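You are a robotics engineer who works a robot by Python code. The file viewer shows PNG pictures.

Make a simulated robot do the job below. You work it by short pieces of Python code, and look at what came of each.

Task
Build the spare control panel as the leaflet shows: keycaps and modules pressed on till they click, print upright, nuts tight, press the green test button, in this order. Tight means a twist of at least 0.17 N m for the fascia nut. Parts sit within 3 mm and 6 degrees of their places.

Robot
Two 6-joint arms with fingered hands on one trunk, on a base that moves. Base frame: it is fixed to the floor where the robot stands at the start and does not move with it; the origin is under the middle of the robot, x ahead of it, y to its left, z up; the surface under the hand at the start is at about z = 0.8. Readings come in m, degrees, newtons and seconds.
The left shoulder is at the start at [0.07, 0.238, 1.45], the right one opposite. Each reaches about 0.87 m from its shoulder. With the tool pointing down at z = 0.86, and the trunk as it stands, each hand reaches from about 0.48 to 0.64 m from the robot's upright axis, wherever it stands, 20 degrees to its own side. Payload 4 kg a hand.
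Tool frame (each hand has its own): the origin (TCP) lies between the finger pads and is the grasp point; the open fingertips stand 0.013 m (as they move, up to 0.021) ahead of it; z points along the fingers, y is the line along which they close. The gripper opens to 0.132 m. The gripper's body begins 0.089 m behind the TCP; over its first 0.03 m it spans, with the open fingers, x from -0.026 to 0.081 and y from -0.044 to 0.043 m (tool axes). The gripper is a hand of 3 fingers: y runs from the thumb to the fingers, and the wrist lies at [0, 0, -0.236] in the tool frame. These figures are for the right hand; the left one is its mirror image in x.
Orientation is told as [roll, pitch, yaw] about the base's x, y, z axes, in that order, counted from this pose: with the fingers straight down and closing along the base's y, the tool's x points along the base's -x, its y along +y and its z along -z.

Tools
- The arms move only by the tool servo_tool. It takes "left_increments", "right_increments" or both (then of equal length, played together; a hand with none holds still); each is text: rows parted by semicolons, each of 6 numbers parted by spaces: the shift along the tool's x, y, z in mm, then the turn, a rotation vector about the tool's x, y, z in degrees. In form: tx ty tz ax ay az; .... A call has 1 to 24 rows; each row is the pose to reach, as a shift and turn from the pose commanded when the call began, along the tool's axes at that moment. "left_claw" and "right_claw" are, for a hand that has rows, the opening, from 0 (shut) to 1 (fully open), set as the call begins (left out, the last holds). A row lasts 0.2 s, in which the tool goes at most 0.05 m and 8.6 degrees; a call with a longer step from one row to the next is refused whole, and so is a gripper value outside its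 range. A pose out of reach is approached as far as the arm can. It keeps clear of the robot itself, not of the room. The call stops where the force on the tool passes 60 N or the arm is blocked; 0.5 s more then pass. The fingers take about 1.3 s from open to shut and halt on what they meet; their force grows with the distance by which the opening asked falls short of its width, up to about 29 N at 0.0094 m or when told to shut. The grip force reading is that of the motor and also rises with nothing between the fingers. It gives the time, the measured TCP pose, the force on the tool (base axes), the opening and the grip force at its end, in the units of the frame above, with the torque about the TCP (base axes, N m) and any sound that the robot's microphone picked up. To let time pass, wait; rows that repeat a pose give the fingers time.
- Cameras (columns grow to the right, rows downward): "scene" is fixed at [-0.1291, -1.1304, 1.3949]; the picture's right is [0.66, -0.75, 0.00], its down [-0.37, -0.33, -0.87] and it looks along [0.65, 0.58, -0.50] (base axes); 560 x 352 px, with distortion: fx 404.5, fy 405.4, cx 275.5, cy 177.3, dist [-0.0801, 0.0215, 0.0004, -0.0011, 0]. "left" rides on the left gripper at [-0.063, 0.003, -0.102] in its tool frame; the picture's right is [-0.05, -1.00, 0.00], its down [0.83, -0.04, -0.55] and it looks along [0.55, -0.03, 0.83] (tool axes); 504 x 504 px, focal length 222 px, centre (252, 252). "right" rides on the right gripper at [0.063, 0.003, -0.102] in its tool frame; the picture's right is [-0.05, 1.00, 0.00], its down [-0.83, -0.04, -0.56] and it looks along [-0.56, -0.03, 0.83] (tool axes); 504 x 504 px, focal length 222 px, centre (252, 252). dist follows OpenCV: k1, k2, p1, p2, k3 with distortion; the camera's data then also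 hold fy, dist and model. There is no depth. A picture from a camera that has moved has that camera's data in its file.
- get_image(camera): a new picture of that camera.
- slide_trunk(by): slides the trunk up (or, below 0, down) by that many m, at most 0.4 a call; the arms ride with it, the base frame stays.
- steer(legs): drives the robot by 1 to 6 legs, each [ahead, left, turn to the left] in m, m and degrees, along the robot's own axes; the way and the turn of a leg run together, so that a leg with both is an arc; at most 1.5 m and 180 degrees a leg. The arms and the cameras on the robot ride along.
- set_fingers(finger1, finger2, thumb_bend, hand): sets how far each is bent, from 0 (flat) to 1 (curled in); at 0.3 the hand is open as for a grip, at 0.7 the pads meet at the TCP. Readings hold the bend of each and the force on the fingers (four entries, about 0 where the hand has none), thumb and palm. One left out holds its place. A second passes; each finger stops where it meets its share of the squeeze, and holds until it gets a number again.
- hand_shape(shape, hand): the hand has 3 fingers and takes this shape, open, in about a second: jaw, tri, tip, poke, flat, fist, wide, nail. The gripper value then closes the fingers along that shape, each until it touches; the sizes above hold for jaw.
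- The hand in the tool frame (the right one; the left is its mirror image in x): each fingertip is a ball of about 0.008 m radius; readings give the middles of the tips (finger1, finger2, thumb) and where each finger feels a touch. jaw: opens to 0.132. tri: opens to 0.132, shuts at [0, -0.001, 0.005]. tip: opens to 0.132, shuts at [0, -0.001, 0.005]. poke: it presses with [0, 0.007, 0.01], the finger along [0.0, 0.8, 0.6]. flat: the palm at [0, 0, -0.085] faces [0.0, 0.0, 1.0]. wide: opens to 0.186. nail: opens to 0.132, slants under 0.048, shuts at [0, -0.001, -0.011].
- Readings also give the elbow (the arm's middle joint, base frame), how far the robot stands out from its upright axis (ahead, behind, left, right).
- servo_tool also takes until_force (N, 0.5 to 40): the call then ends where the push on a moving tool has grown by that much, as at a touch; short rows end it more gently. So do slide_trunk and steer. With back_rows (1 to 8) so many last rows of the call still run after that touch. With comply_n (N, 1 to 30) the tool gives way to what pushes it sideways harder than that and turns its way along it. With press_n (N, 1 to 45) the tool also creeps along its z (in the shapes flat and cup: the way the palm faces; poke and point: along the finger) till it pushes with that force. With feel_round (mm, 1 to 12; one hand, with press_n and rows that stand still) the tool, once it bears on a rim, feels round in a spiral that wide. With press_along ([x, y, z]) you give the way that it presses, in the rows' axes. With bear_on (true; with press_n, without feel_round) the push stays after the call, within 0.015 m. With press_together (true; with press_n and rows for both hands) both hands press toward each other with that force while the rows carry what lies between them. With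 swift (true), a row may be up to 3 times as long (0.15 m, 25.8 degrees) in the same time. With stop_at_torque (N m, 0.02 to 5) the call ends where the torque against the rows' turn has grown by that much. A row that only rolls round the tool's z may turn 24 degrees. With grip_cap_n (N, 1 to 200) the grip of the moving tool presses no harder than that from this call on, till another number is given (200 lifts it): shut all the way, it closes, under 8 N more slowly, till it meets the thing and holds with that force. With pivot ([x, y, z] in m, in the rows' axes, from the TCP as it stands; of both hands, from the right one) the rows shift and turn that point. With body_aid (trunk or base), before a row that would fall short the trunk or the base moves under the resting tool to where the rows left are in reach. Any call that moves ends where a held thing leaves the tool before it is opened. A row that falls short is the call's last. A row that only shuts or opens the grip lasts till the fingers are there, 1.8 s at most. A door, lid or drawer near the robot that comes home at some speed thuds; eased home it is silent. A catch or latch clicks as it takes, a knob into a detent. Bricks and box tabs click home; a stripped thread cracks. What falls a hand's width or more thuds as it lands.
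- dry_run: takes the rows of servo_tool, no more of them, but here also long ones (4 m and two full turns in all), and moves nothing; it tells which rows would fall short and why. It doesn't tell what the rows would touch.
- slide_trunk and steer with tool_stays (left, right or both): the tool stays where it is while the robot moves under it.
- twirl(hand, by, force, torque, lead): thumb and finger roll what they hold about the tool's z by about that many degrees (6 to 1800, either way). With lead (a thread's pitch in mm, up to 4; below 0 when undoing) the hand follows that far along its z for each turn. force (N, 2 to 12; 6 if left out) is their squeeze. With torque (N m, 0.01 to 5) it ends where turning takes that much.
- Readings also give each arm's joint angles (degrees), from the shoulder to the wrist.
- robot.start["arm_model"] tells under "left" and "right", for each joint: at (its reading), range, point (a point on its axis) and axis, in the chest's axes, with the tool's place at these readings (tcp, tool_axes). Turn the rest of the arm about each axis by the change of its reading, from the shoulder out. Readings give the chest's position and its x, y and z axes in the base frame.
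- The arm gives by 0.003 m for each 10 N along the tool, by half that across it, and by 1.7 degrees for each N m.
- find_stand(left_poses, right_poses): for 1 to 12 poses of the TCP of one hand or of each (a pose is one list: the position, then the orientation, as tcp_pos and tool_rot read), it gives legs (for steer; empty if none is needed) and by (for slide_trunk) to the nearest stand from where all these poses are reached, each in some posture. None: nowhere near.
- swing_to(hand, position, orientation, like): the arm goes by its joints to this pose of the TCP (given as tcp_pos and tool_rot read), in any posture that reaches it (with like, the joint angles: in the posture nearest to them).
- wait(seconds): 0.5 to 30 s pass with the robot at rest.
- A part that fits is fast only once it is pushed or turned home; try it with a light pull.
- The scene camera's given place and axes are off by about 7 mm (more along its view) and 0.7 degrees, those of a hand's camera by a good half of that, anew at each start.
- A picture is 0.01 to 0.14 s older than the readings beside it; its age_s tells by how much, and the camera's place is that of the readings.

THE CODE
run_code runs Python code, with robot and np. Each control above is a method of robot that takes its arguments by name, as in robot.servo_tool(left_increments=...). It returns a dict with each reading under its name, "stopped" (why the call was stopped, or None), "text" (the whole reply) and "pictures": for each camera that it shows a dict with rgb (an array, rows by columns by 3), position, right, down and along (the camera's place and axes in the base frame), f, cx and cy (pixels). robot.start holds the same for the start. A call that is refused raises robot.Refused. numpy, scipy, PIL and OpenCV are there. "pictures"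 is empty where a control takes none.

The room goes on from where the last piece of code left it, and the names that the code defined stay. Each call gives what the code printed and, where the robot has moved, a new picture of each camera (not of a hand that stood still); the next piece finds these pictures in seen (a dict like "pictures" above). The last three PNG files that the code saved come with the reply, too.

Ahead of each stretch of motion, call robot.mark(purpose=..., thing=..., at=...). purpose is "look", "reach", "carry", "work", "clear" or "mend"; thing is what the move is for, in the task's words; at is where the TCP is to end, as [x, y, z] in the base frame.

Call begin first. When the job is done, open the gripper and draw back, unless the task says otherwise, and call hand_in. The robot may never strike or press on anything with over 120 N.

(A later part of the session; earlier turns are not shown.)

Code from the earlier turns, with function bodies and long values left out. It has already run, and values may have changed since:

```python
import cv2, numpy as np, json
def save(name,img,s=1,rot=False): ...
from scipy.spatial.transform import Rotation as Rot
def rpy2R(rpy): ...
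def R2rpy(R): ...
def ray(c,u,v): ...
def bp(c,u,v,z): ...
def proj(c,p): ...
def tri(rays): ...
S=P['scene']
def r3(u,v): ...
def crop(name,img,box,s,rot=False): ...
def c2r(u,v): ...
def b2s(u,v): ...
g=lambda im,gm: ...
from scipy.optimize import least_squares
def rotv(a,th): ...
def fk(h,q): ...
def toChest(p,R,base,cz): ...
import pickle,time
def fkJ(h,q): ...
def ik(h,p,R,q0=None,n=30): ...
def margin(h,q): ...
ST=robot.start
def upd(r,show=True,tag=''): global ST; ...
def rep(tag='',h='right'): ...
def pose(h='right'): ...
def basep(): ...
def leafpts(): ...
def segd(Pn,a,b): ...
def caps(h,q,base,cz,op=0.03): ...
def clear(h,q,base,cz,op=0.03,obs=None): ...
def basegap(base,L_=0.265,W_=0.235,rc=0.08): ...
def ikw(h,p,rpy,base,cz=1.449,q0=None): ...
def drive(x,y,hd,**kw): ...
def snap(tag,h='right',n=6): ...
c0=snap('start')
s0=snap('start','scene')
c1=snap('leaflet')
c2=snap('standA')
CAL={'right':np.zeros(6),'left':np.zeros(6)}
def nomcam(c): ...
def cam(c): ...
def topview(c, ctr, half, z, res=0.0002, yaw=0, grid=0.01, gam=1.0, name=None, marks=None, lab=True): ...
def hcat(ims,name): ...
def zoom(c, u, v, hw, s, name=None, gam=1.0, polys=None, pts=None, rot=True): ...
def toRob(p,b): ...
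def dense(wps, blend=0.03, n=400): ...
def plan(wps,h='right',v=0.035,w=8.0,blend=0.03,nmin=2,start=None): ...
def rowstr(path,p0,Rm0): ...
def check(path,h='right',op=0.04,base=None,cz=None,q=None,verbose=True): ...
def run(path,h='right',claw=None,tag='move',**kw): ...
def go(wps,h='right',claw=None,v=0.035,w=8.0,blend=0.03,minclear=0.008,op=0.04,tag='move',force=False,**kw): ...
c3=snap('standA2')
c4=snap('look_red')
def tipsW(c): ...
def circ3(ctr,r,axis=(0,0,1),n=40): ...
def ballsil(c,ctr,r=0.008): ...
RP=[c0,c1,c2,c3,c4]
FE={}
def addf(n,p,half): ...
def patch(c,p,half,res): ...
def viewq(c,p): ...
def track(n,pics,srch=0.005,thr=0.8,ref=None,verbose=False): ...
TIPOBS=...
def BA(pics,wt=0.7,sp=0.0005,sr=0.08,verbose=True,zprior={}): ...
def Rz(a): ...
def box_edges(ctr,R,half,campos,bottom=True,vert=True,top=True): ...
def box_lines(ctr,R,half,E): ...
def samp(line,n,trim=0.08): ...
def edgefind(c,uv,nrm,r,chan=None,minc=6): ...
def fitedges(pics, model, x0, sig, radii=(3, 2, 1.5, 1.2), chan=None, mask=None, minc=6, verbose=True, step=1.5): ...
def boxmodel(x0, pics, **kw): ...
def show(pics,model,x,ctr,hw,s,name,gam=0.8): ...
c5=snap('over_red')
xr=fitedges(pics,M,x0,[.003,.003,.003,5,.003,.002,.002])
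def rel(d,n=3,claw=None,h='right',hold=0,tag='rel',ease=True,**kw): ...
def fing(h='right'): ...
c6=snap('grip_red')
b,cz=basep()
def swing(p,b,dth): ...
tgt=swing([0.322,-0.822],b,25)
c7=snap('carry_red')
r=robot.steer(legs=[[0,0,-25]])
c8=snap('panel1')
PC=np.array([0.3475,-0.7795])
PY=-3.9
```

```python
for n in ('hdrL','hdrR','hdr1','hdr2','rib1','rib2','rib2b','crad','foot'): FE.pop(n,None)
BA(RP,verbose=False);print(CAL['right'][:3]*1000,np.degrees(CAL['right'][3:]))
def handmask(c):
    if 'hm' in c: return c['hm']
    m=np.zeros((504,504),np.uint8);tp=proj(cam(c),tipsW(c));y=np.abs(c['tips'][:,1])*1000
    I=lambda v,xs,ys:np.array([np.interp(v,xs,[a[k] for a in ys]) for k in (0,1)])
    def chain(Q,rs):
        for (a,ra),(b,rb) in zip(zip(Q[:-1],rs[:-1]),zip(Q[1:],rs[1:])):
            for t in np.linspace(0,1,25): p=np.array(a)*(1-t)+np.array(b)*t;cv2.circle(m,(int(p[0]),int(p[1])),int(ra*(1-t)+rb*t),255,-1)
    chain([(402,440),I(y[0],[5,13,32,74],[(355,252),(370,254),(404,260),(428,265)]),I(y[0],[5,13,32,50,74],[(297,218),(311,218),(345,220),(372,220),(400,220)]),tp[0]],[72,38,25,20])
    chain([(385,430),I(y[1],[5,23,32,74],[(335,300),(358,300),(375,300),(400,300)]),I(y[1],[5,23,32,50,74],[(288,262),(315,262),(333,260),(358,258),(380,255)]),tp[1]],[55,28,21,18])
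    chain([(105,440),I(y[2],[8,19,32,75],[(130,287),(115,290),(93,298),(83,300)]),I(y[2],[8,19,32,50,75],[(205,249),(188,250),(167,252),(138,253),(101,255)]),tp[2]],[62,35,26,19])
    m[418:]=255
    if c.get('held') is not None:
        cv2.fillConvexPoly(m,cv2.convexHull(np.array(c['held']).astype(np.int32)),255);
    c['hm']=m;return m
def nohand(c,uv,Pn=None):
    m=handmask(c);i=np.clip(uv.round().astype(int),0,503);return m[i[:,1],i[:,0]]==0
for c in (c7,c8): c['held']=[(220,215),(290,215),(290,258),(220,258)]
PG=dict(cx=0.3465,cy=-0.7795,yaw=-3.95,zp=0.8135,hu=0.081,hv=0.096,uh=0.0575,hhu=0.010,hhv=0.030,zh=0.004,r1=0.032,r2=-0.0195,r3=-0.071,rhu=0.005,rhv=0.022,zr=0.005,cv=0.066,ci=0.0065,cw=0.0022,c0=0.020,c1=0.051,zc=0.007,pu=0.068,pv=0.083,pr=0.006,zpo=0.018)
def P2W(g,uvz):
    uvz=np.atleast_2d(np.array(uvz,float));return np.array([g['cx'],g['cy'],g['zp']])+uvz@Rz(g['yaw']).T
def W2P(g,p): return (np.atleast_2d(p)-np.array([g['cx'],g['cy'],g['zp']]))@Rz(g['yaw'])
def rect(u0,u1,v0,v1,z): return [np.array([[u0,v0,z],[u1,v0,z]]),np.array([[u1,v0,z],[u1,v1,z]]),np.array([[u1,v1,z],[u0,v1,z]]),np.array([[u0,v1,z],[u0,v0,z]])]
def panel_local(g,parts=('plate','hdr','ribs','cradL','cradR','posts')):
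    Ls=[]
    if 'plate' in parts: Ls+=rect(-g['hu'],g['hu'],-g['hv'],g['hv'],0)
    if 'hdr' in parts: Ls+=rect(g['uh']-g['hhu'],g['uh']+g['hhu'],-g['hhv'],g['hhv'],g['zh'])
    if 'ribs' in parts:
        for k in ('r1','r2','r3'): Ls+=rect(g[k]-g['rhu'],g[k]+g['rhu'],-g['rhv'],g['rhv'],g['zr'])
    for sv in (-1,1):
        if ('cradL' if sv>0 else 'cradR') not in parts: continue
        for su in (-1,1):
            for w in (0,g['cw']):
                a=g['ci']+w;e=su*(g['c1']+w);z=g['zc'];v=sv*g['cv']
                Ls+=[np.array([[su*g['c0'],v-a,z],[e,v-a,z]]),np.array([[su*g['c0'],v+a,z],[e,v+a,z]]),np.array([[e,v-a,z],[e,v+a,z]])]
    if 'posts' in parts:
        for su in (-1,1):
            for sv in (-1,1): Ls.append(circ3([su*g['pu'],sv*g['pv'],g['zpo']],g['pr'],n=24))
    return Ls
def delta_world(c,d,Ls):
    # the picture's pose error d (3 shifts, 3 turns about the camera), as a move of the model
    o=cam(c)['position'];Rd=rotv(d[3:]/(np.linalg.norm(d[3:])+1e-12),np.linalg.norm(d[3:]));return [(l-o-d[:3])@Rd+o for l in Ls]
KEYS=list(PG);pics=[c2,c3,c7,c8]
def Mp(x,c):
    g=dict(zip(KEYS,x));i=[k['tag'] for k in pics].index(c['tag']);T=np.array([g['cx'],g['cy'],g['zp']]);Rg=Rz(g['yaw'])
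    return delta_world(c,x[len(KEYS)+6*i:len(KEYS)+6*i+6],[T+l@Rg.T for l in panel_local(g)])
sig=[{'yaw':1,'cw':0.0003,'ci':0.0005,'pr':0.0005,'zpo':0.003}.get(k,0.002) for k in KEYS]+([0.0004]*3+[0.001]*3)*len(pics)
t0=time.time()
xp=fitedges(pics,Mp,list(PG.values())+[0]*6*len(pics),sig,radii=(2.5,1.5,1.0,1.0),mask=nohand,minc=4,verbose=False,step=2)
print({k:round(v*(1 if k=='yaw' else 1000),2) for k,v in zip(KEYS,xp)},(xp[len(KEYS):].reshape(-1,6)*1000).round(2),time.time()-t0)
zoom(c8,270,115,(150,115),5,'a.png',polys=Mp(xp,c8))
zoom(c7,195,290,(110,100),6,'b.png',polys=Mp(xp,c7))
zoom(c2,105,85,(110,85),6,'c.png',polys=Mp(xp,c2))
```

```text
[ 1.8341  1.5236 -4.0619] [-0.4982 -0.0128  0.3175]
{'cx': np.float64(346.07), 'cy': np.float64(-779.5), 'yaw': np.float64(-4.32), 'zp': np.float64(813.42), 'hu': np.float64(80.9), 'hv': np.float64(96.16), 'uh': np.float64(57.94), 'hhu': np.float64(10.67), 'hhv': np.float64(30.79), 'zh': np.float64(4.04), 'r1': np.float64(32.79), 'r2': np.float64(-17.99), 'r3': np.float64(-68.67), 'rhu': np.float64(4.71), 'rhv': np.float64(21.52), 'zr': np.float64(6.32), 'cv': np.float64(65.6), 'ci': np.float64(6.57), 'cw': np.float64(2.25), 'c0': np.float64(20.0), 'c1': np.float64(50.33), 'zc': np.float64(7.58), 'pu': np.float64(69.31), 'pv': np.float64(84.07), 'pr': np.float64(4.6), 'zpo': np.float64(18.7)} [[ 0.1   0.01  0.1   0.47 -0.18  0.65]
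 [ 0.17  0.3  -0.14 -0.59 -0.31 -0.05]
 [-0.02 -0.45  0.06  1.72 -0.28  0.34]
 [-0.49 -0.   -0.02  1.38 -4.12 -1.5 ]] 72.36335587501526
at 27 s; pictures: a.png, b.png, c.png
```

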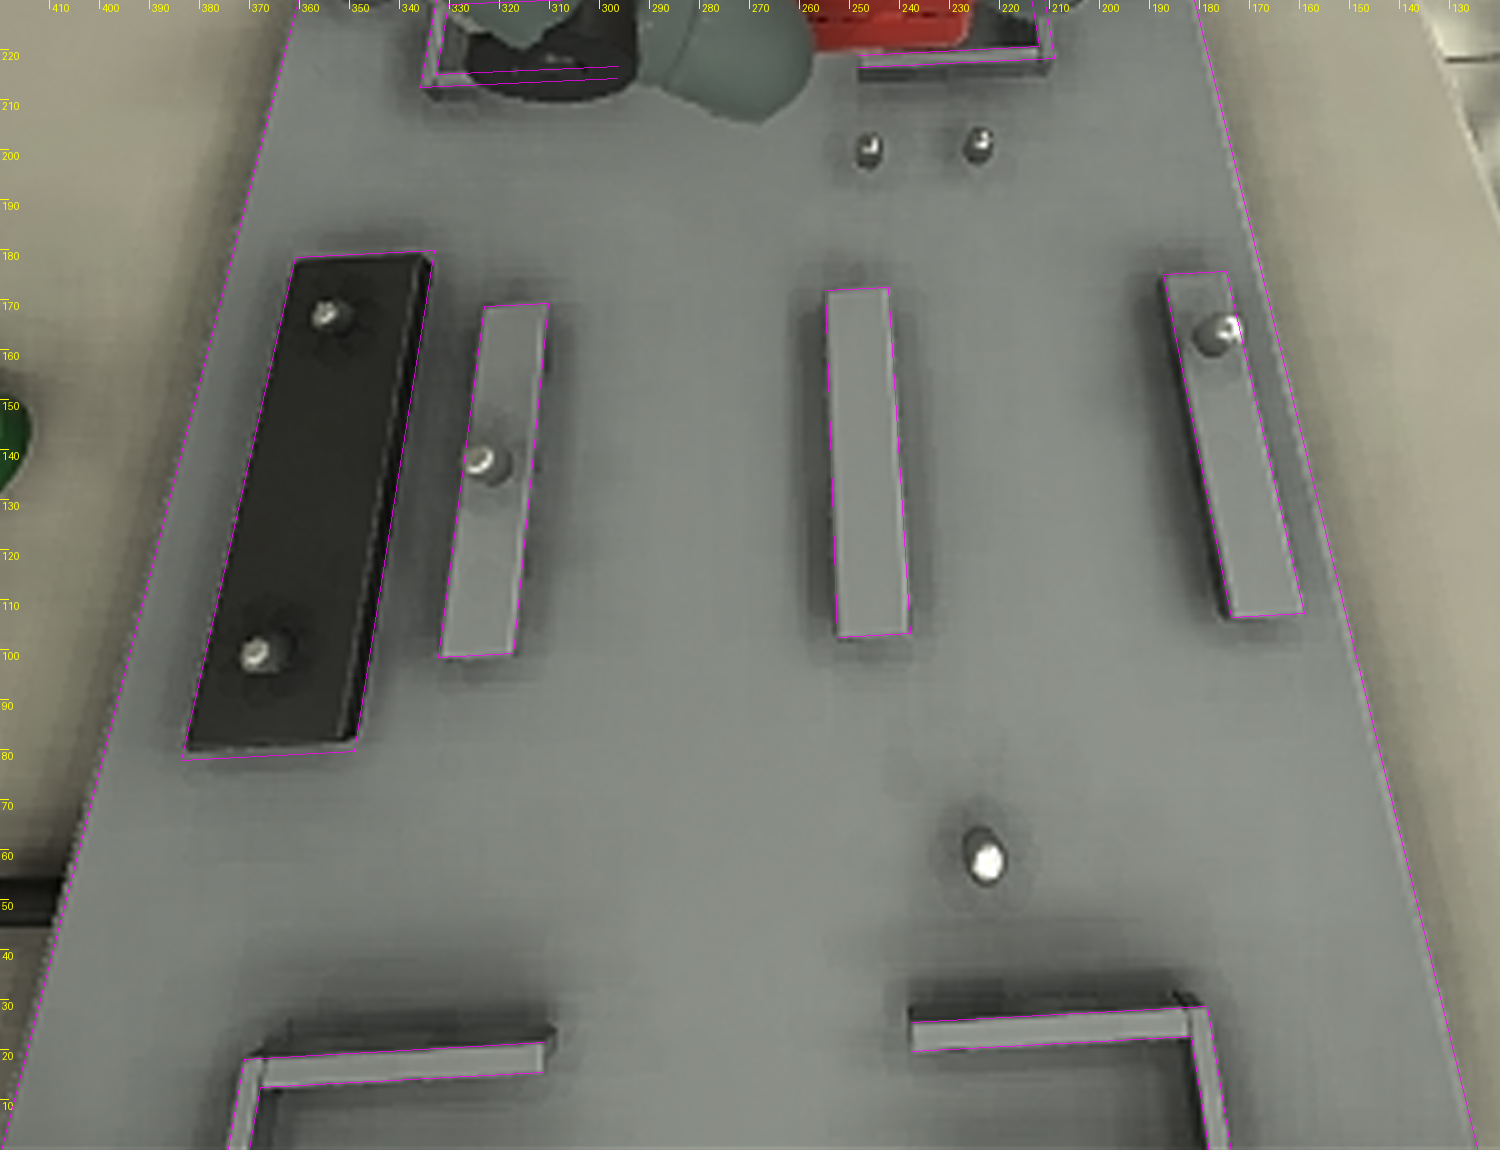

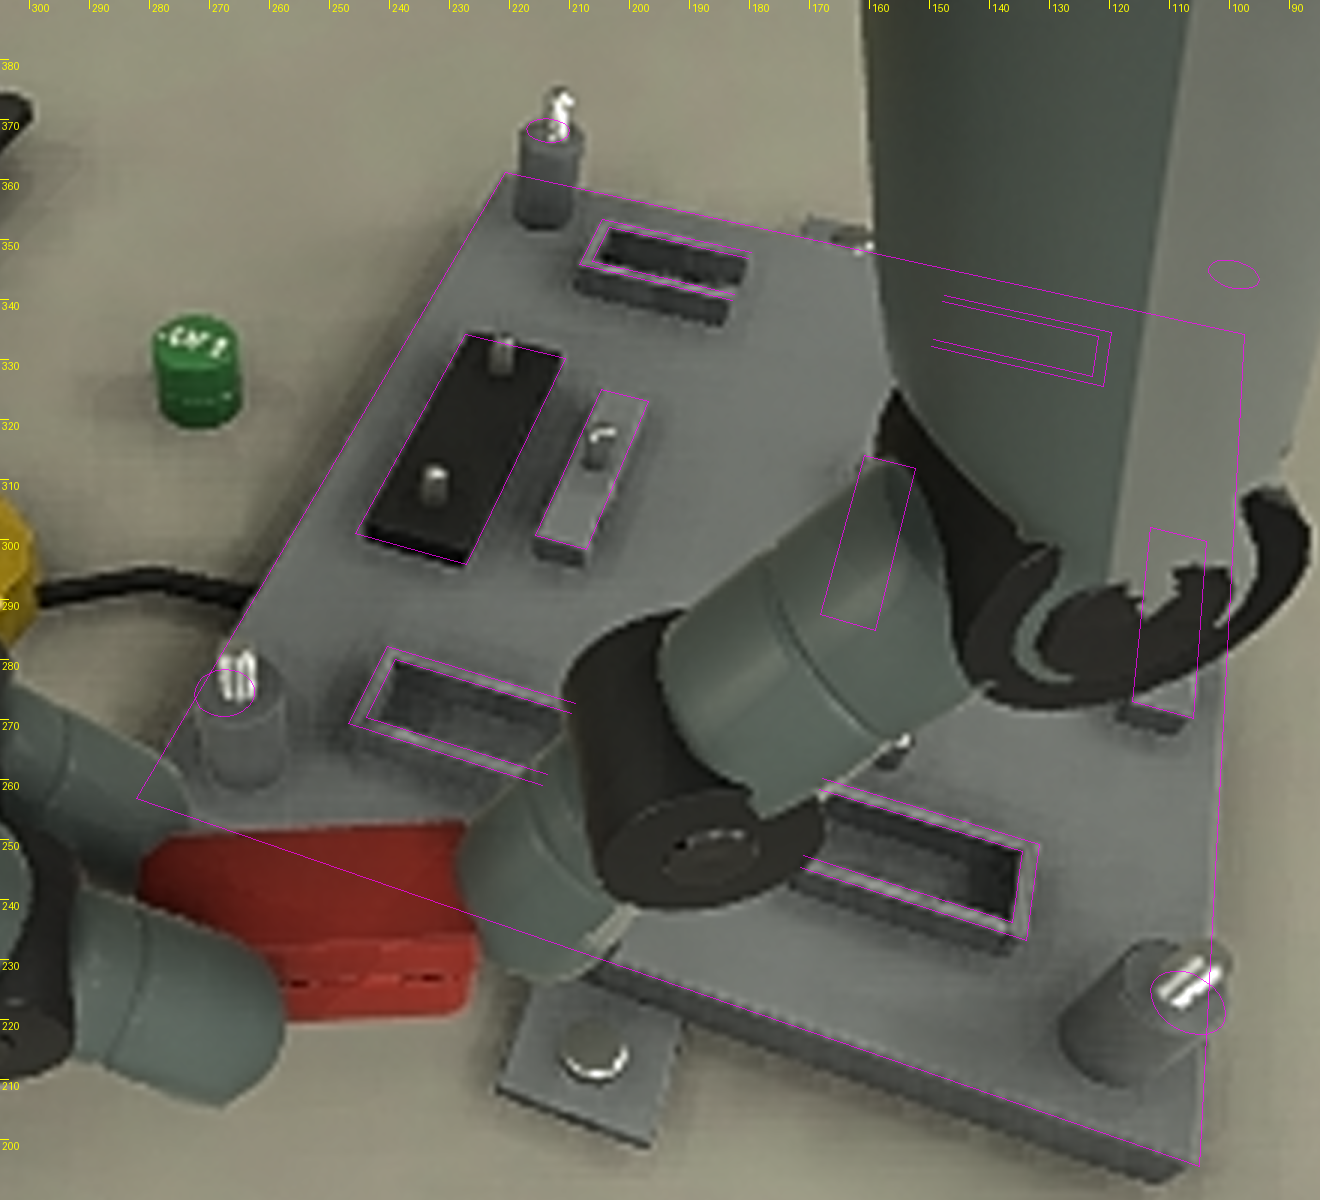

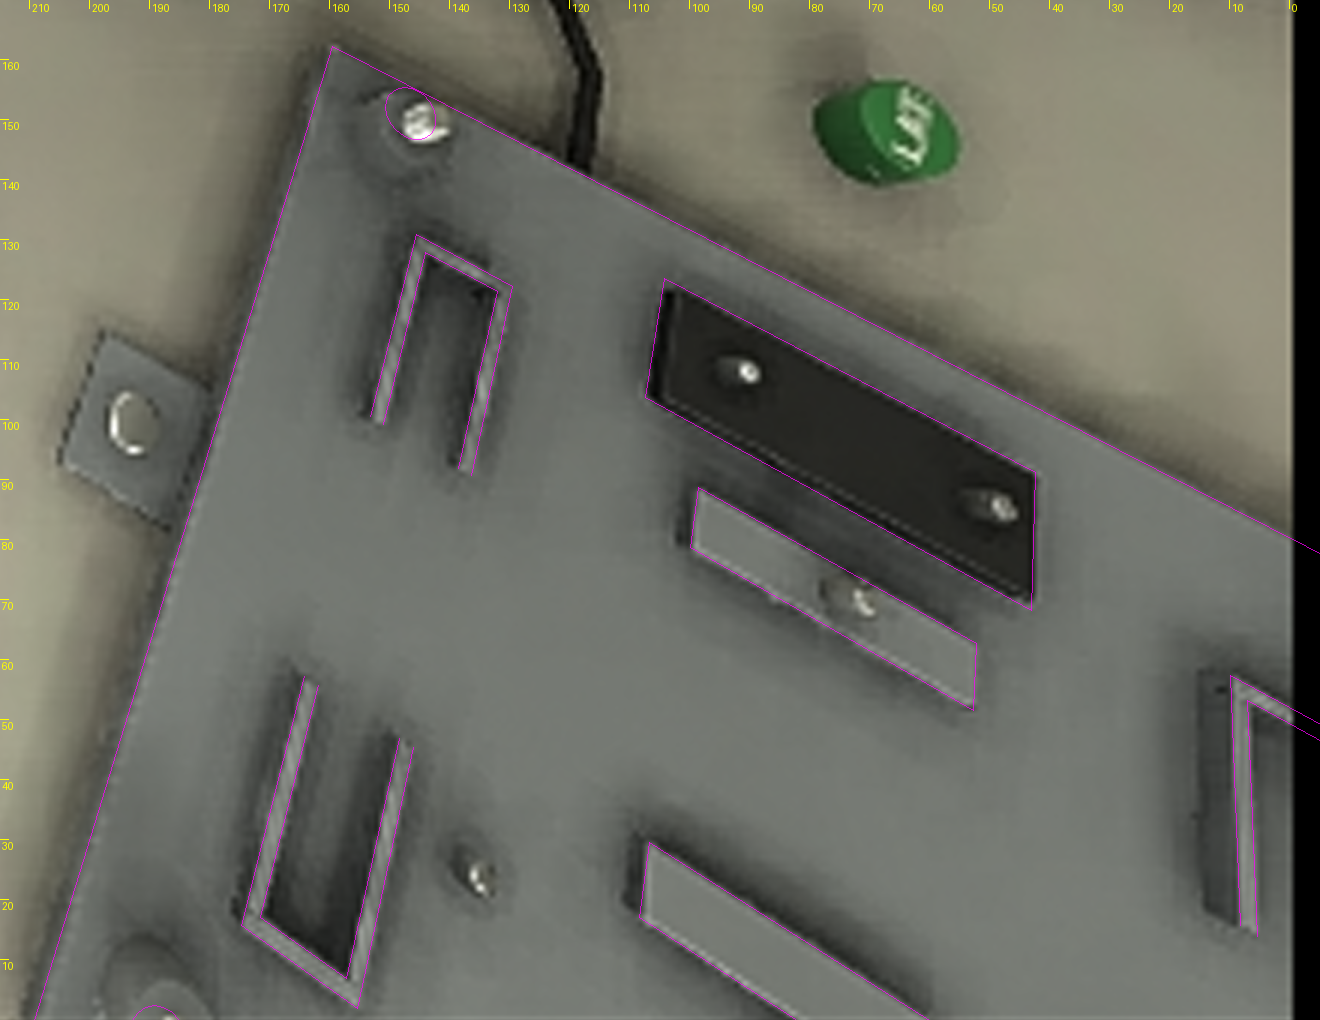

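```python
def irls(f,x,sig,x0,nrob,it=12,cs=1.0):
    r0=f(x);J=np.stack([(f(x+np.eye(len(x))[i]*sig[i]*0.02)-r0)/0.02 for i in range(len(x))],1);z0=(x-x0)/sig;d=np.zeros(len(x))
    for _ in range(it):
        r=r0+J@d;w=np.ones(len(r));w[:nrob]=1/(1+(r[:nrob]/cs)**2)
        H=(J.T*w)@J+np.eye(len(x));d=np.linalg.solve(H,-(J.T*w)@r0-z0)
    return x+d*sig,r0+J@d,np.sqrt(np.diag(np.linalg.inv(H)))*sig
def edgedata(c,Ls,r,chan=None,mask=None,minc=5,step=1.5):
    k=cam(c);ns=[];Pn=[];Tn=[]
    for l in Ls:
        n=int(np.clip(np.linalg.norm(np.diff(proj(k,l),axis=0))/step,2,60)) if len(l)==2 else 0;ns.append(n);a,b=samp(l,n);Pn.append(a);Tn.append(b)
    Pn=np.vstack(Pn);Tn=np.vstack(Tn);uv=proj(k,Pn);d=proj(k,Pn+Tn/np.linalg.norm(Tn,axis=1,keepdims=True)*1e-4)-uv;d/=np.linalg.norm(d,axis=1,keepdims=True)+1e-12
    nr=np.stack([d[:,1],-d[:,0]],1);off,ok=edgefind(c,uv,nr,r,chan,minc);ok&=(uv>3).all(1)&(uv<500).all(1)&((Pn-k['position'])@k['along']>0.02)
    if mask is not None: ok&=mask(c,uv,Pn)
    return ns,nr,uv+nr*off[:,None],ok
def edgeres(c,Ls,D):
    ns,nr,tg,ok=D;Pn=np.vstack([samp(l,n)[0] for l,n in zip(Ls,ns)]);return (((proj(cam(c),Pn)-tg)*nr).sum(1))[ok]
def fitedges(pics,model,x0,sig,radii=(3,2,1.5,1.2),chan=None,mask=None,minc=6,verbose=True,step=1.5,xi=None):
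    x0=np.array(x0,float);x=x0.copy() if xi is None else np.array(xi,float);sig=np.array(sig,float)
    for r in radii:
        D=[edgedata(c,model(x,c),r,chan,mask,minc,step) for c in pics]
        f=lambda xx:np.concatenate([edgeres(c,model(xx,c),d) for c,d in zip(pics,D)])/0.4
        x,res,sd=irls(f,x,sig,x0,10**9)
    res*=0.4
    if verbose: print('fit',x.round(4),'sd',sd.round(5),'n',len(res),'med',np.median(np.abs(res)).round(2),'inl',(np.abs(res)<0.7).mean().round(2))
    return x
def panel_lines(g,parts): T=np.array([g['cx'],g['cy'],g['zp']]);Rg=Rz(g['yaw']);return [T+l@Rg.T for l in panel_local(g,parts)]
PG0=dict(PG);PG=dict(zip(KEYS,map(float,xp)))
TOOLC={'h':'right','p':np.zeros(3),'R':np.eye(3),'f':221.5,'cx':252.,'cy':252.}
def joint(pics,epics,radii=(1.5,1.0,1.0),verbose=True):
    global PG
    names=[n for n,f in FE.items() if len(f['obs'])>=2];idx={c['tag']:i for i,c in enumerate(pics)};m=len(pics);nk=len(KEYS)
    x=np.r_[CAL['right'],[PG[k] for k in KEYS],np.concatenate([c.get('dp',np.zeros(6)) for c in pics]),np.concatenate([FE[n]['p'] for n in names])]
    x0=x.copy();x0[:6]=0;x0[6+nk:6+nk+6*m]=0
    sig=np.r_[[0.004]*3,[0.008]*3,[{'yaw':1,'cw':0.0003,'ci':0.0005,'c0':0.0001}.get(k,0.002) for k in KEYS],([0.0005]*3+[0.0015]*3)*m,[0.01]*3*len(names)]
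    O=[(idx[t],j,uv) for j,n in enumerate(names) for t,uv in FE[n]['obs'].items() if t in idx];oi=np.array([o[0] for o in O]);oj=np.array([o[1] for o in O]);ouv=np.array([o[2] for o in O])
    def setx(x):
        CAL['right']=x[:6].copy()
        for i,c in enumerate(pics): c['dp']=x[6+nk+6*i:12+nk+6*i].copy()
        return dict(zip(KEYS,map(float,x[6:6+nk]))),x[6+nk+6*m:].reshape(-1,3)
    for rad in radii:
        g,X=setx(x);D=[edgedata(c,panel_lines(g,c['parts']),rad,None,nohand,4,3) for c in epics]
        def f(x):
            g,X=setx(x);e=np.concatenate([edgeres(c,panel_lines(g,c['parts']),d) for c,d in zip(epics,D)]);r=np.zeros((len(O),2))
            for i,c in enumerate(pics):
                s=oi==i
                if s.any(): r[s]=proj(cam(c),X[oj[s]])-ouv[s]
            rt=(proj(cam(TOOLC),np.array([t[0] for t in TIPOBS]))-np.array([t[1] for t in TIPOBS])).ravel()/0.7
            return np.r_[e/0.7,r.ravel()/0.25,rt]
        x,res,sd=irls(f,x,sig,x0,len(f(x))-2*len(TIPOBS),cs=0.7)
    PG,X=setx(x)
    for j,n in enumerate(names): FE[n]['p']=X[j].copy()
    if verbose:
        print('cal',(x[:3]*1000).round(2),(sd[:3]*1000).round(2),np.degrees(x[3:6]).round(2),np.degrees(sd[3:6]).round(2),'tips',(res[-2*len(TIPOBS):]*0.7).round(1))
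        print({k:round(v*(1 if k=='yaw' else 1000),2) for k,v in PG.items()})
        for c in pics: print(' ',c['tag'],(c['dp'][:3]*1000).round(2),np.degrees(c['dp'][3:]).round(2))
        print({n:FE[n]['p'].round(4).tolist() for n in names})
for c in (c2,c3,c7,c8): c['parts']=('plate','ribs','cradL','cradR')
t0=time.time();joint(RP,[c2,c3,c7,c8]);print(time.time()-t0)
def pin_lines(c,base,r,h,n=16):
    # silhouette of an upright pin with a round end
    o=cam(c)['position'];d=(base-o)[:2];d/=np.linalg.norm(d);s=np.array([-d[1],d[0],0]);d3=np.r_[d,0];t=np.linspace(-np.pi/2,np.pi/2,n)[:,None]
    top=base+[0,0,h-r];w=top-o;w/=np.linalg.norm(w);e=np.cross(w,s);e*=np.sign(e@d3)
    return [base+r*(np.sin(t)*s-np.cos(t)*d3),top+r*(np.sin(t)*s+np.cos(t)*e)]+[np.array([base+q*r*s,top+q*r*s]) for q in (-1,1)]
PINS={'redA':[-0.0215,-0.0445,0,0.002,0.006],'redB':[-0.0395,-0.0445,0,0.002,0.006],'buz':[-0.0305,0.0445,0,0.0025,0.006],'pcbA':[0.0328,0,PG['zr'],0.0025,0.009],'pcbB':[-0.0687,-0.012,PG['zr'],0.0025,0.009],'dL':[0.0585,0.020,0.005,0.002,0.007],'dR':[0.0585,-0.020,0.005,0.002,0.007]}
ims=[]
for k,v in PINS.items():
    b=P2W(PG,v[:3])[0];u_,v_=proj(cam(c8),b)[0];ims.append(zoom(c8,u_,v_,9,12,polys=pin_lines(c8,b,v[3],v[4])))
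hcat(ims,'a.png')
```

```text
cal [ 1.81  1.52 -4.08] [0.25 0.24 0.34] [-0.49  0.04  0.28] [0.06 0.07 0.06] tips [-0.1 -0.9  0.3  0.3 -0.5  0.5  0.   0.9 -0.1 -1.2]
{'cx': 345.93, 'cy': -779.77, 'yaw': -4.28, 'zp': 813.32, 'hu': 81.0, 'hv': 96.32, 'uh': 57.94, 'hhu': 10.67, 'hhv': 30.79, 'zh': 4.04, 'r1': 32.89, 'r2': -17.94, 'r3': -68.76, 'rhu': 4.72, 'rhv': 21.55, 'zr': 6.15, 'cv': 65.72, 'ci': 6.57, 'cw': 2.25, 'c0': 20.0, 'c1': 50.39, 'zc': 7.55, 'pu': 69.31, 'pv': 84.07, 'pr': 4.6, 'zpo': 18.7}
  start [ 0.17 -0.21  0.1 ] [-0.03 -0.01  0.04]
  leaflet [-0.45  0.51 -0.28] [0.06 0.06 0.02]
  standA [0.25 0.5  0.18] [ 0.01 -0.02  0.02]
  standA2 [-0.06 -0.63 -0.43] [-0.03 -0.01 -0.11]
  look_red [0.09 0.42 0.2 ] [ 0.02 -0.01 -0.01]
  over_red [-0.24  0.07 -0.11] [ 0.    0.01 -0.01]
  carry_red [ 0.16 -0.48  0.27] [ 0.   -0.01 -0.  ]
  panel1 [ 0.09 -0.17  0.06] [-0.01 -0.04 -0.04]
{'nutA': [0.3546, -0.6169, 0.8151], 'nutB': [0.5703, -0.6345, 0.8131], 'buz': [0.552, -0.5749, 0.8155], 'btn': [0.4893, -0.5948, 0.8377], 'led': [0.4857, -0.6366, 0.8309], 'PAN': [0.5115, -0.5832, 0.8318], 'TEST': [0.5093, -0.6367, 0.8315], 'capR': [0.3059, -0.4479, 0.8169], 'capP': [0.3427, -0.3313, 0.8171], 'capG': [0.461, -0.7932, 0.8185], 'capW': [0.2975, -0.2291, 0.8174], 'capB': [0.357, -0.1791, 0.8173], 'disp': [0.3719, -0.2542, 0.8196], 'tabL': [0.3533, -0.6712, 0.8087], 'ytop': [0.4922, -0.7315, 0.8321], 'capY': [0.6582, -0.46, 0.8162], 'capBr': [0.7496, -0.5786, 0.8173]}
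6.862216234207153
at 27 s; pictures: a.png
```

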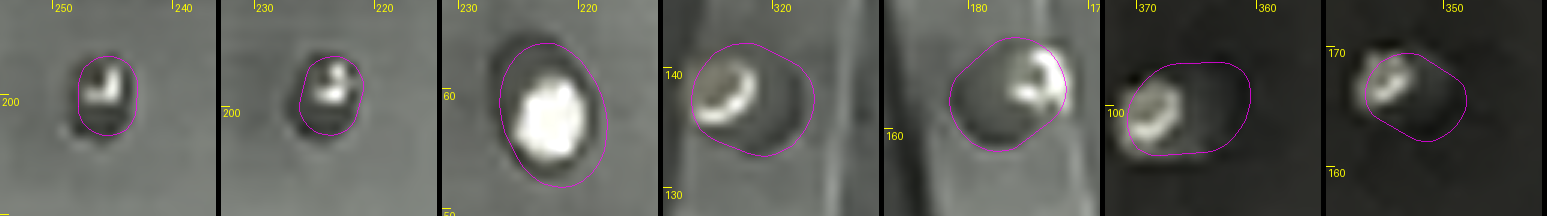

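```python
def tp(c):
    c=c if 'dp' in c else dict(c,dp=np.zeros(6))
    return c['p']+c['dp'][:3],Rot.from_rotvec(c['dp'][3:]).as_matrix()@c['R']
def held_box(x,c,E):
    # x: centre of top in the tool frame (3), turns about tool x,y,z (deg), size along tool y, x, height
    p,Rm=tp(c);Rl=Rot.from_rotvec(x[3:6],degrees=True).as_matrix()@np.array([[0,1,0],[1,0,0],[0,0,-1.]])
    ctr=x[:3]-Rl[:,2]*x[8]/2
    if E is None: return box_edges(p+Rm@ctr,Rm@Rl,x[6:9]/2,cam(c)['position'])
    return box_lines(p+Rm@ctr,Rm@Rl,x[6:9]/2,E)
def tipmask(c,uv,Pn=None,grow=2.0):
    ok=np.ones(len(uv),bool);k=cam(c);p,Rm=tp(c)
    for i,t in enumerate(c['tips']):
        for s in np.linspace(0,0.03,8):
            q=p+Rm@(t+s*np.array([0,0.8*np.sign(t[1]),-0.6]));cc=proj(k,q)[0];rr=0.008*k['f']/((q-k['position'])@k['along'])+grow
            ok&=np.linalg.norm(uv-cc,axis=1)>rr
    return ok
xr=fitedges([c4,c5],boxmodel(xr,[c4,c5]),xr,[.003,.003,.003,5,.003,.002,.002])
x0=np.array([-0.0007,0.003,c6['p'][2]-xr[2],0,0,0,0.0312,0.013,0.0145]);print(x0)
ims=[]
for c in (c6,c8):
    E=held_box(x0,c,None);M=lambda x,c:held_box(x,c,E)
    xh=fitedges([c],M,x0,[.002,.002,.0002,1,1,4,.0002,.0004,.0005],mask=tipmask,step=1)
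    ims.append(zoom(c,252,237,(40,25),9,polys=M(xh,c),gam=0.7))
hcat(ims,'a.png')
```

```text
fit [ 0.6608 -0.5455  0.8162 39.7286  0.0315  0.0133  0.0147] sd [0.0001 0.0001 0.0001 0.2036 0.0001 0.0001 0.0002] n 194 med 0.2 inl 0.96
[-0.0007  0.003   0.001   0.      0.      0.      0.0312  0.013   0.0145]
fit [-0.0007  0.003   0.001  -0.0864  2.135  -0.5093  0.0312  0.013   0.0156] sd [0.0001 0.0002 0.0002 0.8702 0.6784 0.6416 0.0002 0.0001 0.0004] n 117 med 0.21 inl 0.97
fit [-0.0003  0.0029  0.001  -0.1749  1.8417 -0.3226  0.0312  0.0129  0.0154] sd [0.0001 0.0002 0.0002 0.8114 0.682  0.6193 0.0002 0.0001 0.0004] n 121 med 0.21 inl 0.84
at 27 s; pictures: a.png
```

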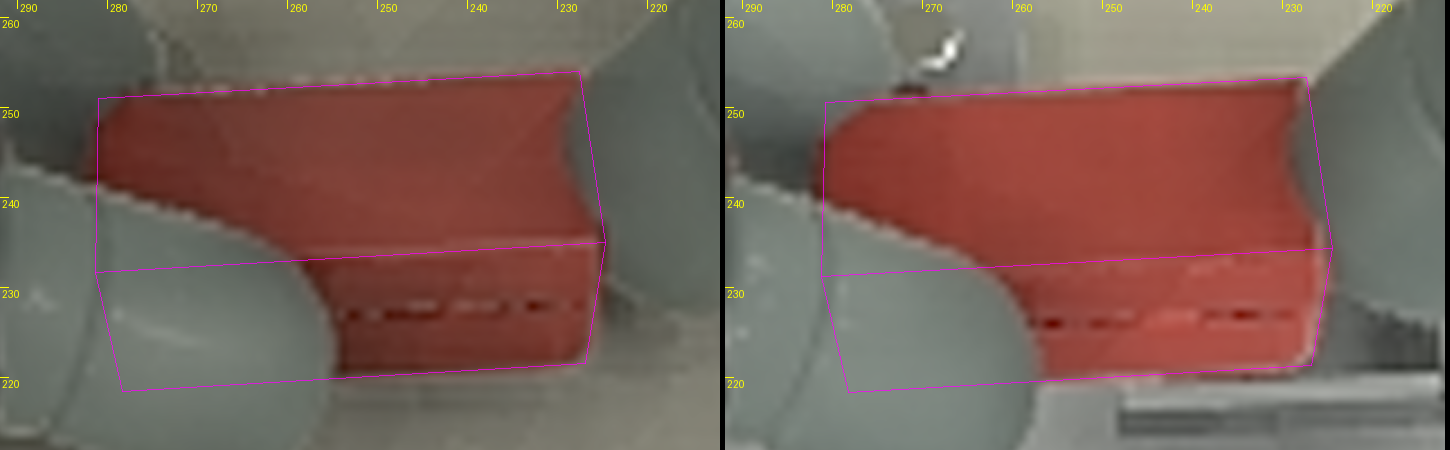

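```python
EXTRA=[]   # further fixed edges (world lines), added as parts are fitted
def localize(c,parts=('plate','ribs','cradL','cradR'),extra=None,verbose=True,sp=0.001):
    Ls=panel_lines(PG,parts)+(extra or []);c['dp']=np.zeros(6);c['parts']=parts
    def M(x,cc): cc['dp']=x;return Ls
    x=fitedges([c],M,np.zeros(6),[sp]*3+[0.0012]*3,radii=(3,2,1.2,1.0),mask=nohand,minc=4,verbose=False,step=2);c['dp']=x
    D=edgedata(c,Ls,1.0,None,nohand,4,2);e=edgeres(c,Ls,D)
    if verbose: print('loc dp',(x[:3]*1000).round(2),np.degrees(x[3:]).round(2),'n',len(e),'med',np.median(np.abs(e)).round(2))
    return tp(c)
def tcp_for(target,off,yaw): return np.array(target)-rpy2R([0,0,yaw])@np.array(off)
def err_tool(c,target,off,yaw):
    # move (tool axes; mm, deg) that puts the held point `off` over `target` with the tool at this yaw
    p,Rm=tp(c);Rt=rpy2R([0,0,yaw]);pt=np.array(target)-Rt@np.array(off)
    return np.r_[Rm.T@(pt-p)*1000,Rot.from_matrix(Rm.T@Rt).as_rotvec(degrees=True)]
off=np.array([-0.0001,0.0032,0.016]);yaw=PG['yaw']-90-0.3;seat=P2W(PG,[-0.0303,-0.0443,0])[0]
t=tcp_for(seat+[0,0,0.009],off,yaw);print(t)
r=go([[*t,0,0,yaw]],v=0.02)
c9=snap('hover_red');c9['held']=c8['held'];localize(c9);print(err_tool(c9,seat,off,yaw).round(2))
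zoom(c9,255,170,(150,110),4.5,'a.png',polys=panel_lines(PG,c9['parts'])+[circ3(P2W(PG,[u,-0.0443,0.006])[0],0.002) for u in (-0.0213,-0.0393)])
```

```text
[ 0.3092 -0.8213  0.8383]
rows 4 ik err 0.0 [] joint margin 22 clear (0.284, 'cam', 3) q end [-38.  39. 117.  31. -74.  47.]
move t 28.1 p [0.309, -0.8216, 0.8393] rot [-0.1, 0.2, -94.3] F [0.1, -0.6, 0.2] T [0.01, 0.0, -0.04] w 0.0223 g 10.8 stop None {'right_touch': [[0.0061, 0.0149, 0.0041], [-0.0083, 0.0195, 0.0048], [0.0011, -0.0118, 0.0038]], "right joints allow a turn about the tool's z of": [120.0, -220.0]}
loc dp [-0.05 -0.11 -0.48] [-0.1  -0.23  0.01] n 488 med 0.19
[ 0.38  0.22  9.5   0.14 -0.12  0.29]
at 28 s; pictures: scene, right, a.png
```

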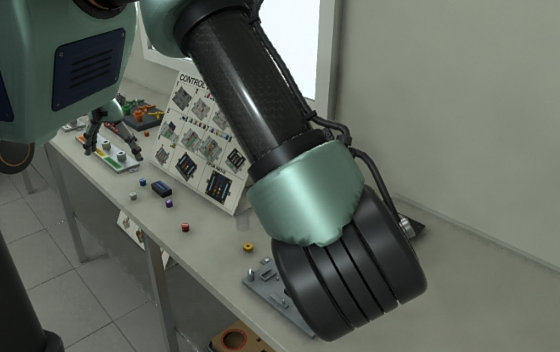

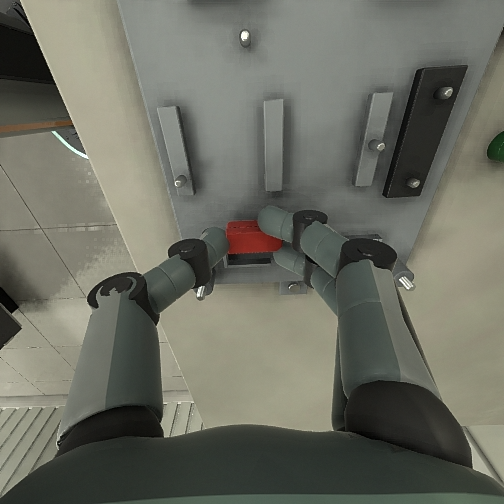

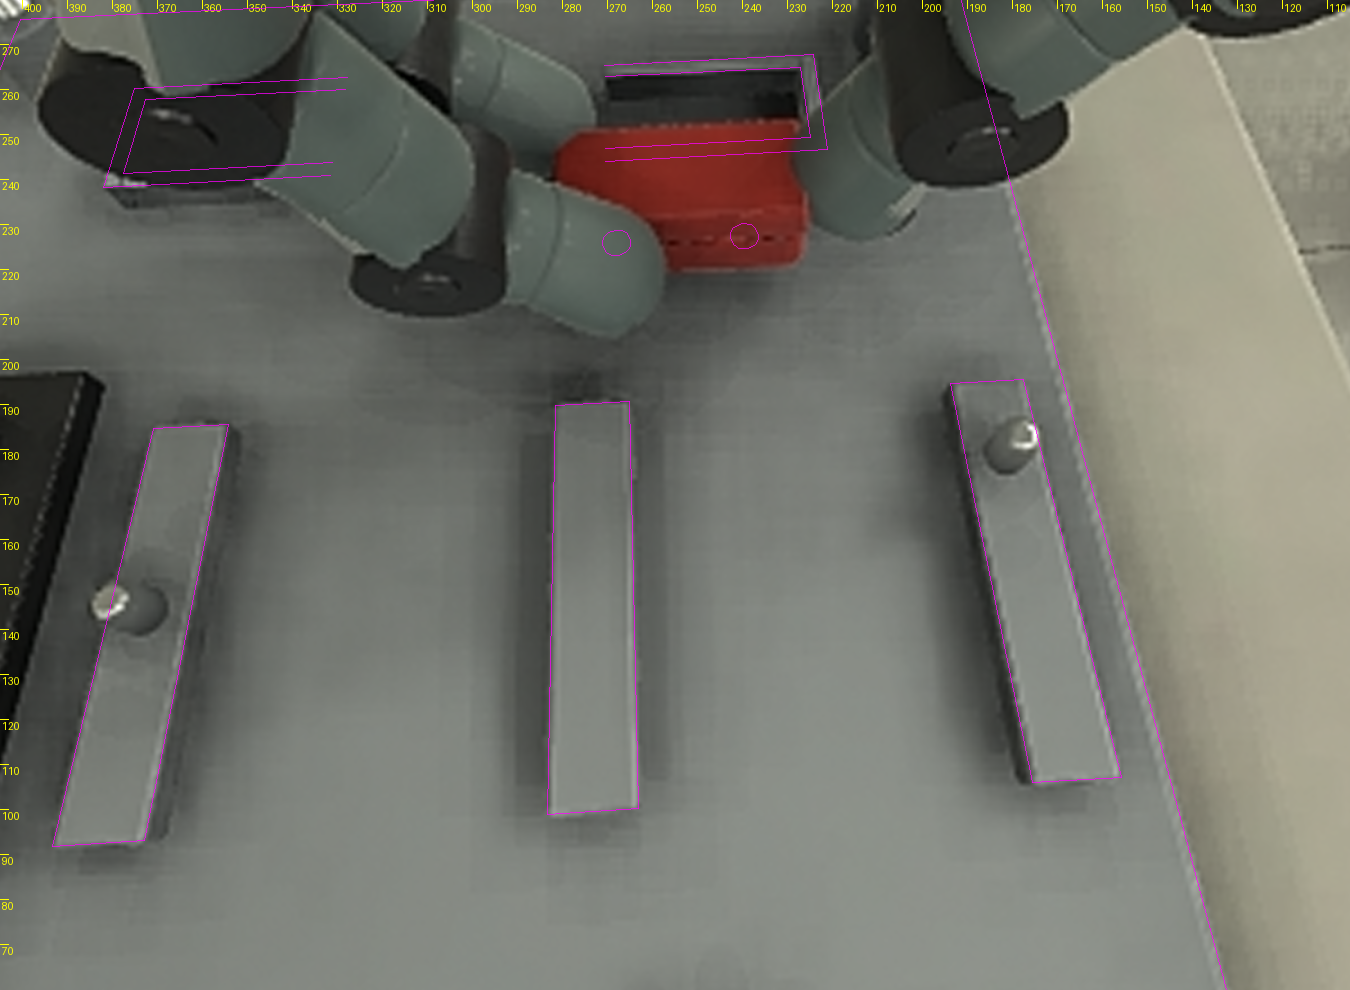

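```python
robot.mark(purpose='work',thing='red module',at=[0.309,-0.821,0.829])
rows=['0.38 0.22 %.1f 0 0 0.2'%z for z in (2,4,6,8,10,11.5)]
r=robot.servo_tool(right_increments=';'.join(rows),until_force=4);upd(r);fing()
c10=snap('touch_red');c10['held']=c8['held'];localize(c10);print(err_tool(c10,seat,off,yaw).round(2))
xh2=fitedges([c10],M,xh,[.002,.002,.0002,1,1,4,.0002,.0004,.0005],mask=tipmask,step=1)
zoom(c10,252,237,(60,40),9,'a.png',polys=M(xh,c10),gam=0.7)
```

```text
t 29.9 p [0.3087, -0.8211, 0.8286] rot [-0.1, 0.0, -94.7] F [1.0, -0.1, 0.3] T [-0.01, -0.06, -0.02] w 0.0217 g 13.3 stop stopped in row 6 (right hand): the force on the tool changed by as much as was asked; the commanded pose now lies on the row's line, as far along as the tool got {'right_touch': [[0.006, 0.0144, 0.003], [-0.0074, 0.0206, 0.0046], [0.0, -0.0117, 0.0039]], "right joints allow a turn about the tool's z of": [120.0, -210.0], 'heard': 'snap', 'stopped in row 6 (right hand)': "the force on the tool changed by as much as was asked; the commanded pose now lies on the row's line, as far along as the tool got"}
tips [[0.011, 0.0137, 0.0042], [-0.0114, 0.0218, 0.0051], [0.0002, -0.0187, 0.0037]] bend [0.67, 0.62, 0.64] ff [9.0, 14.8, 0.0, 0.0, 9.5, 0.1]
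loc dp [ 0.81 -0.26  0.95] [ 0.   -0.22 -0.1 ] n 517 med 0.21
[ 0.01 -0.3   0.23  0.12 -0.02 -0.21]
fit [-0.0002  0.0039  0.0009 -0.2365  0.6604 -1.9039  0.0312  0.0143  0.0155] sd [0.0001 0.0002 0.0002 0.8853 0.6307 0.6498 0.0002 0.0001 0.0004] n 115 med 0.28 inl 0.93
at 30 s; pictures: scene, right, a.png
```

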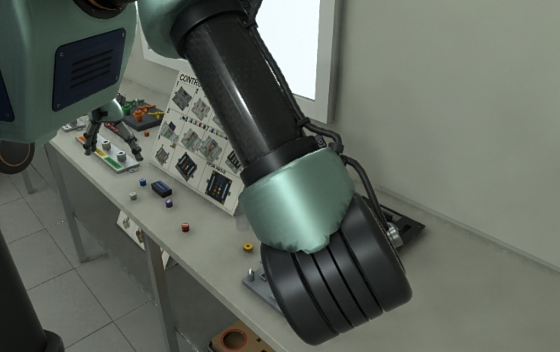

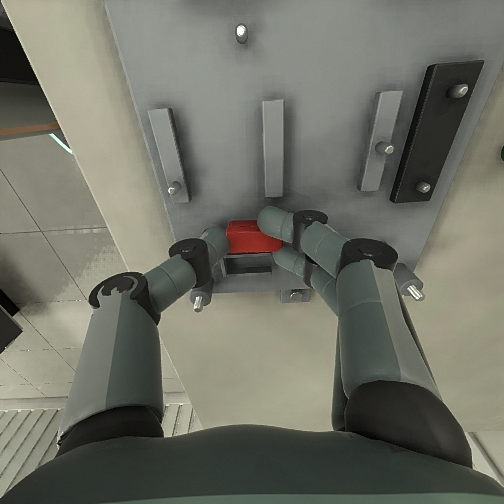

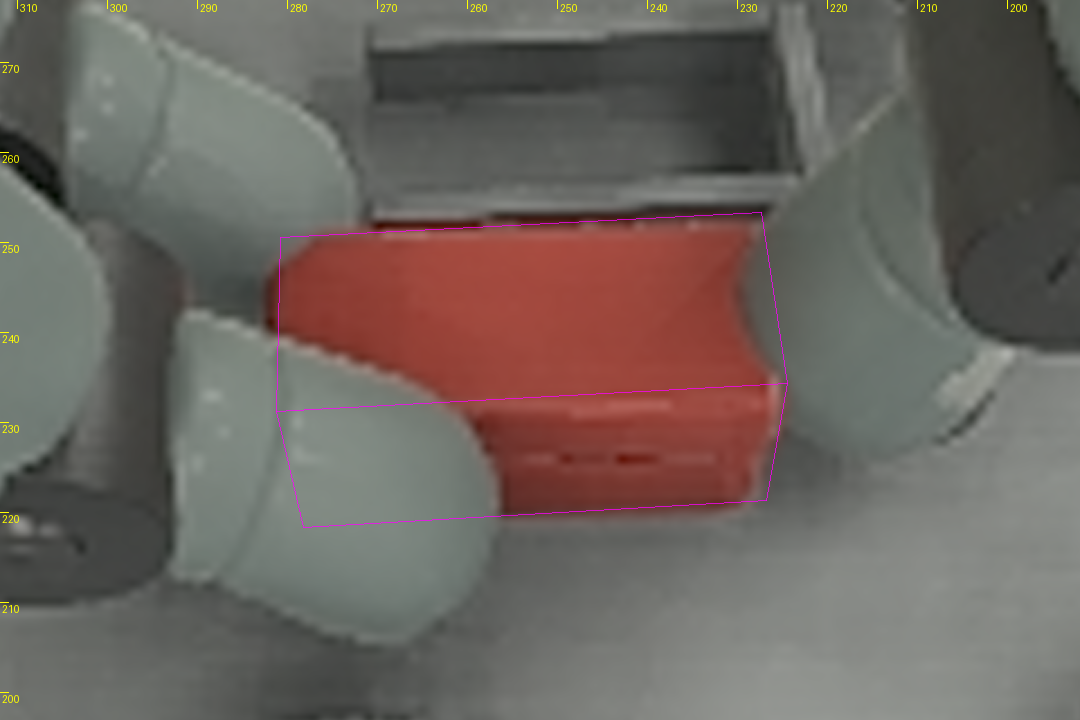

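```python
r=rel([0,0,-1.5],n=2,until_force=2.5,tag='pull')
# scene camera: refit from known points
SP={'buz':None}
kn=[('nutA',(744,738)),('btn',(840,626)),('led',(878,655)),('capR',(555,674)),('capP',(507,602)),('capG',(1030,771)),('capY',(853,521)),('capBr',(1010,524)),('ytop',(979,697)),('capB',(428,540)),('capW',(400,581)),('nutB',(938,627)),('tabL',(800,779))]
def scam(x):
    Rd=Rot.from_rotvec(x[3:]).as_matrix();k=dict(s0);k['position']=S['position']+x[:3]
    for a in ('right','down','along'):k[a]=Rd@S[a]
    return k
s=least_squares(lambda x:np.r_[(proj(scam(x),np.array([FE[n]['p'] for n,_ in kn]))-(np.array([u for _,u in kn])/3-0.5+1/6)).ravel()/0.5,x[:3]/0.007,x[3:]/0.012],np.zeros(6),loss='soft_l1',x_scale=0.001)
SX=s.x;SC=scam(SX);print(SX,np.abs(s.fun[:-6]*0.5).round(1))
def leafmodel(x,c):
    o=np.array([x[0],x[1],x[2]]);e=Rz(x[3])@[0,1,0];up=Rz(x[3])@[np.sin(np.radians(x[4])),0,np.cos(np.radians(x[4]))]
    return [np.array([o,o+up*x[6]]),np.array([o,o+e*x[5]]),np.array([o+e*x[5],o+e*x[5]+up*x[6]]),np.array([o+up*x[6],o+e*x[5]+up*x[6]])]
pts_={'BR':[(c1,(185.2,204.3)),(c2,(299,210.5)),(SC,(702/3-.3,645/3-.3))],'TR':[(SC,(140+1215/9-.5,60+400/9-.5))],'TL':[(SC,(140+355/9-.5,60+97/9-.5))]}
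BR,e=tri([ray(cam(c) if c is not SC else SC,*uv) for c,uv in pts_['BR']]);print('BR',BR,e)
q4,e=tri([ray(cam(c0),*c2r(1537,65)),ray(SC,*b2s(918,428))]);print(q4,e)
q6,e=tri([ray(cam(c0),*c2r(480,555)),ray(SC,*b2s(415,535))]);print(q6,e)
nrm=np.cross(q4-BR,q6-BR);nrm/=np.linalg.norm(nrm);print(nrm)
for k in ('TR','TL'):
    o,d=ray(SC,*pts_[k][0][1]);print(k,o+d*((BR-o)@nrm)/(d@nrm))
def cyl_lines(c,top,r,h,axis=np.array([0,0,1.]),n=32,bottom=True):
    o=cam(c)['position'];d=top-o;d=d-axis*(d@axis);D=np.linalg.norm(d);d/=D;s=np.cross(axis,d);Ls=[circ3(top,r,axis,n)]
    if bottom and D>r*1.2:
        a=np.arccos(r/D);t=np.linspace(-a,a,n//2)[:,None];b=top-axis*h
        Ls.append(b+r*(np.sin(t)*s-np.cos(t)*d))
        for q in (-a,a): e=r*(np.sin(q)*s-np.cos(q)*d);Ls.append(np.array([top+e,b+e]))
    return Ls
Mc=lambda x,c:cyl_lines(c,x[:3],x[3],x[4])
xz=fitedges([c4,c5,c6],Mc,[*FE['buz']['p'],0.0075,0.0135],[.001,.001,.001,.001,.002],radii=(2,1.5,1))
show([c4,c5,c6],Mc,xz,xz[:3],28,7,'a.png',gam=0.6)
def tool_bp(c,u,v,xp):
    o,d=ray(cam(TOOLC),u,v);return o+d*(xp-o[0])/d[0]
for xp_ in (0.008,0.010,0.012): print(xp_,tool_bp(c8,187.3,249,xp_),tool_bp(c8,116.3,285.7,xp_+0.002),'f1',tool_bp(c8,504-583/3,504-860/3,xp_+0.012),tool_bp(c8,504-405/3,504-762/3,xp_+0.014))
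```

```text
pull t 31.0 p [0.3085, -0.8211, 0.8287] rot [-0.1, 0.1, -94.7] F [0.7, 0.5, -1.3] T [-0.02, -0.03, 0.0] w 0.0214 g 16.6 stop stopped in row 2 (right hand): the force on the tool changed by as much as was asked; the commanded pose now lies on the row's line, as far along as the tool got {'right_touch': [[0.0061, 0.0152, 0.0026], [-0.0089, 0.0203, 0.0051], [0.0002, -0.0123, 0.0045]], "right joints allow a turn about the tool's z of": [120.0, -210.0], 'stopped in row 2 (right hand)': "the force on the tool changed by as much as was asked; the commanded pose now lies on the row's line, as far along as the tool got"}
[-0.0003 -0.0067  0.0018  0.0025  0.001   0.007 ] [0.4 0.1 0.9 0.  0.3 0.1 0.4 0.2 0.  0.2 2.1 0.9 0.1 0.3 1.1 0.2 0.5 0.5 0.3 0.5 0.  0.1 0.8 0.2 0.9 0.2]
BR [ 0.4197 -0.4949  0.807 ] [2.3, 0.9, 3.0]
[ 0.5556 -0.3999  1.0328] [0.3, 0.3]
[ 0.5199 -0.1953  0.9577] [0.3, 0.3]
[-0.8627  0.0347  0.5045]
TR [ 0.5688 -0.5041  1.0625]
TL [ 0.5893 -0.0882  1.0691]
fit [ 0.5537 -0.5754  0.8137  0.0079  0.0132] sd [0.0001 0.0001 0.0001 0.     0.0001] n 169 med 0.33 inl 0.75
0.008 [ 0.008  -0.0291 -0.0155] [ 0.01   -0.0496 -0.0425] f1 [ 0.02    0.0297 -0.0125] [ 0.022   0.0422 -0.0442]
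0.01 [ 0.01   -0.0279 -0.0187] [ 0.012  -0.0476 -0.0448] f1 [ 0.022   0.0286 -0.0167] [ 0.024   0.0404 -0.0471]
0.012 [ 0.012  -0.0267 -0.0219] [ 0.014  -0.0457 -0.0471] f1 [ 0.024   0.0274 -0.0209] [ 0.026   0.0387 -0.05  ]
at 31 s; pictures: scene, a.png
```

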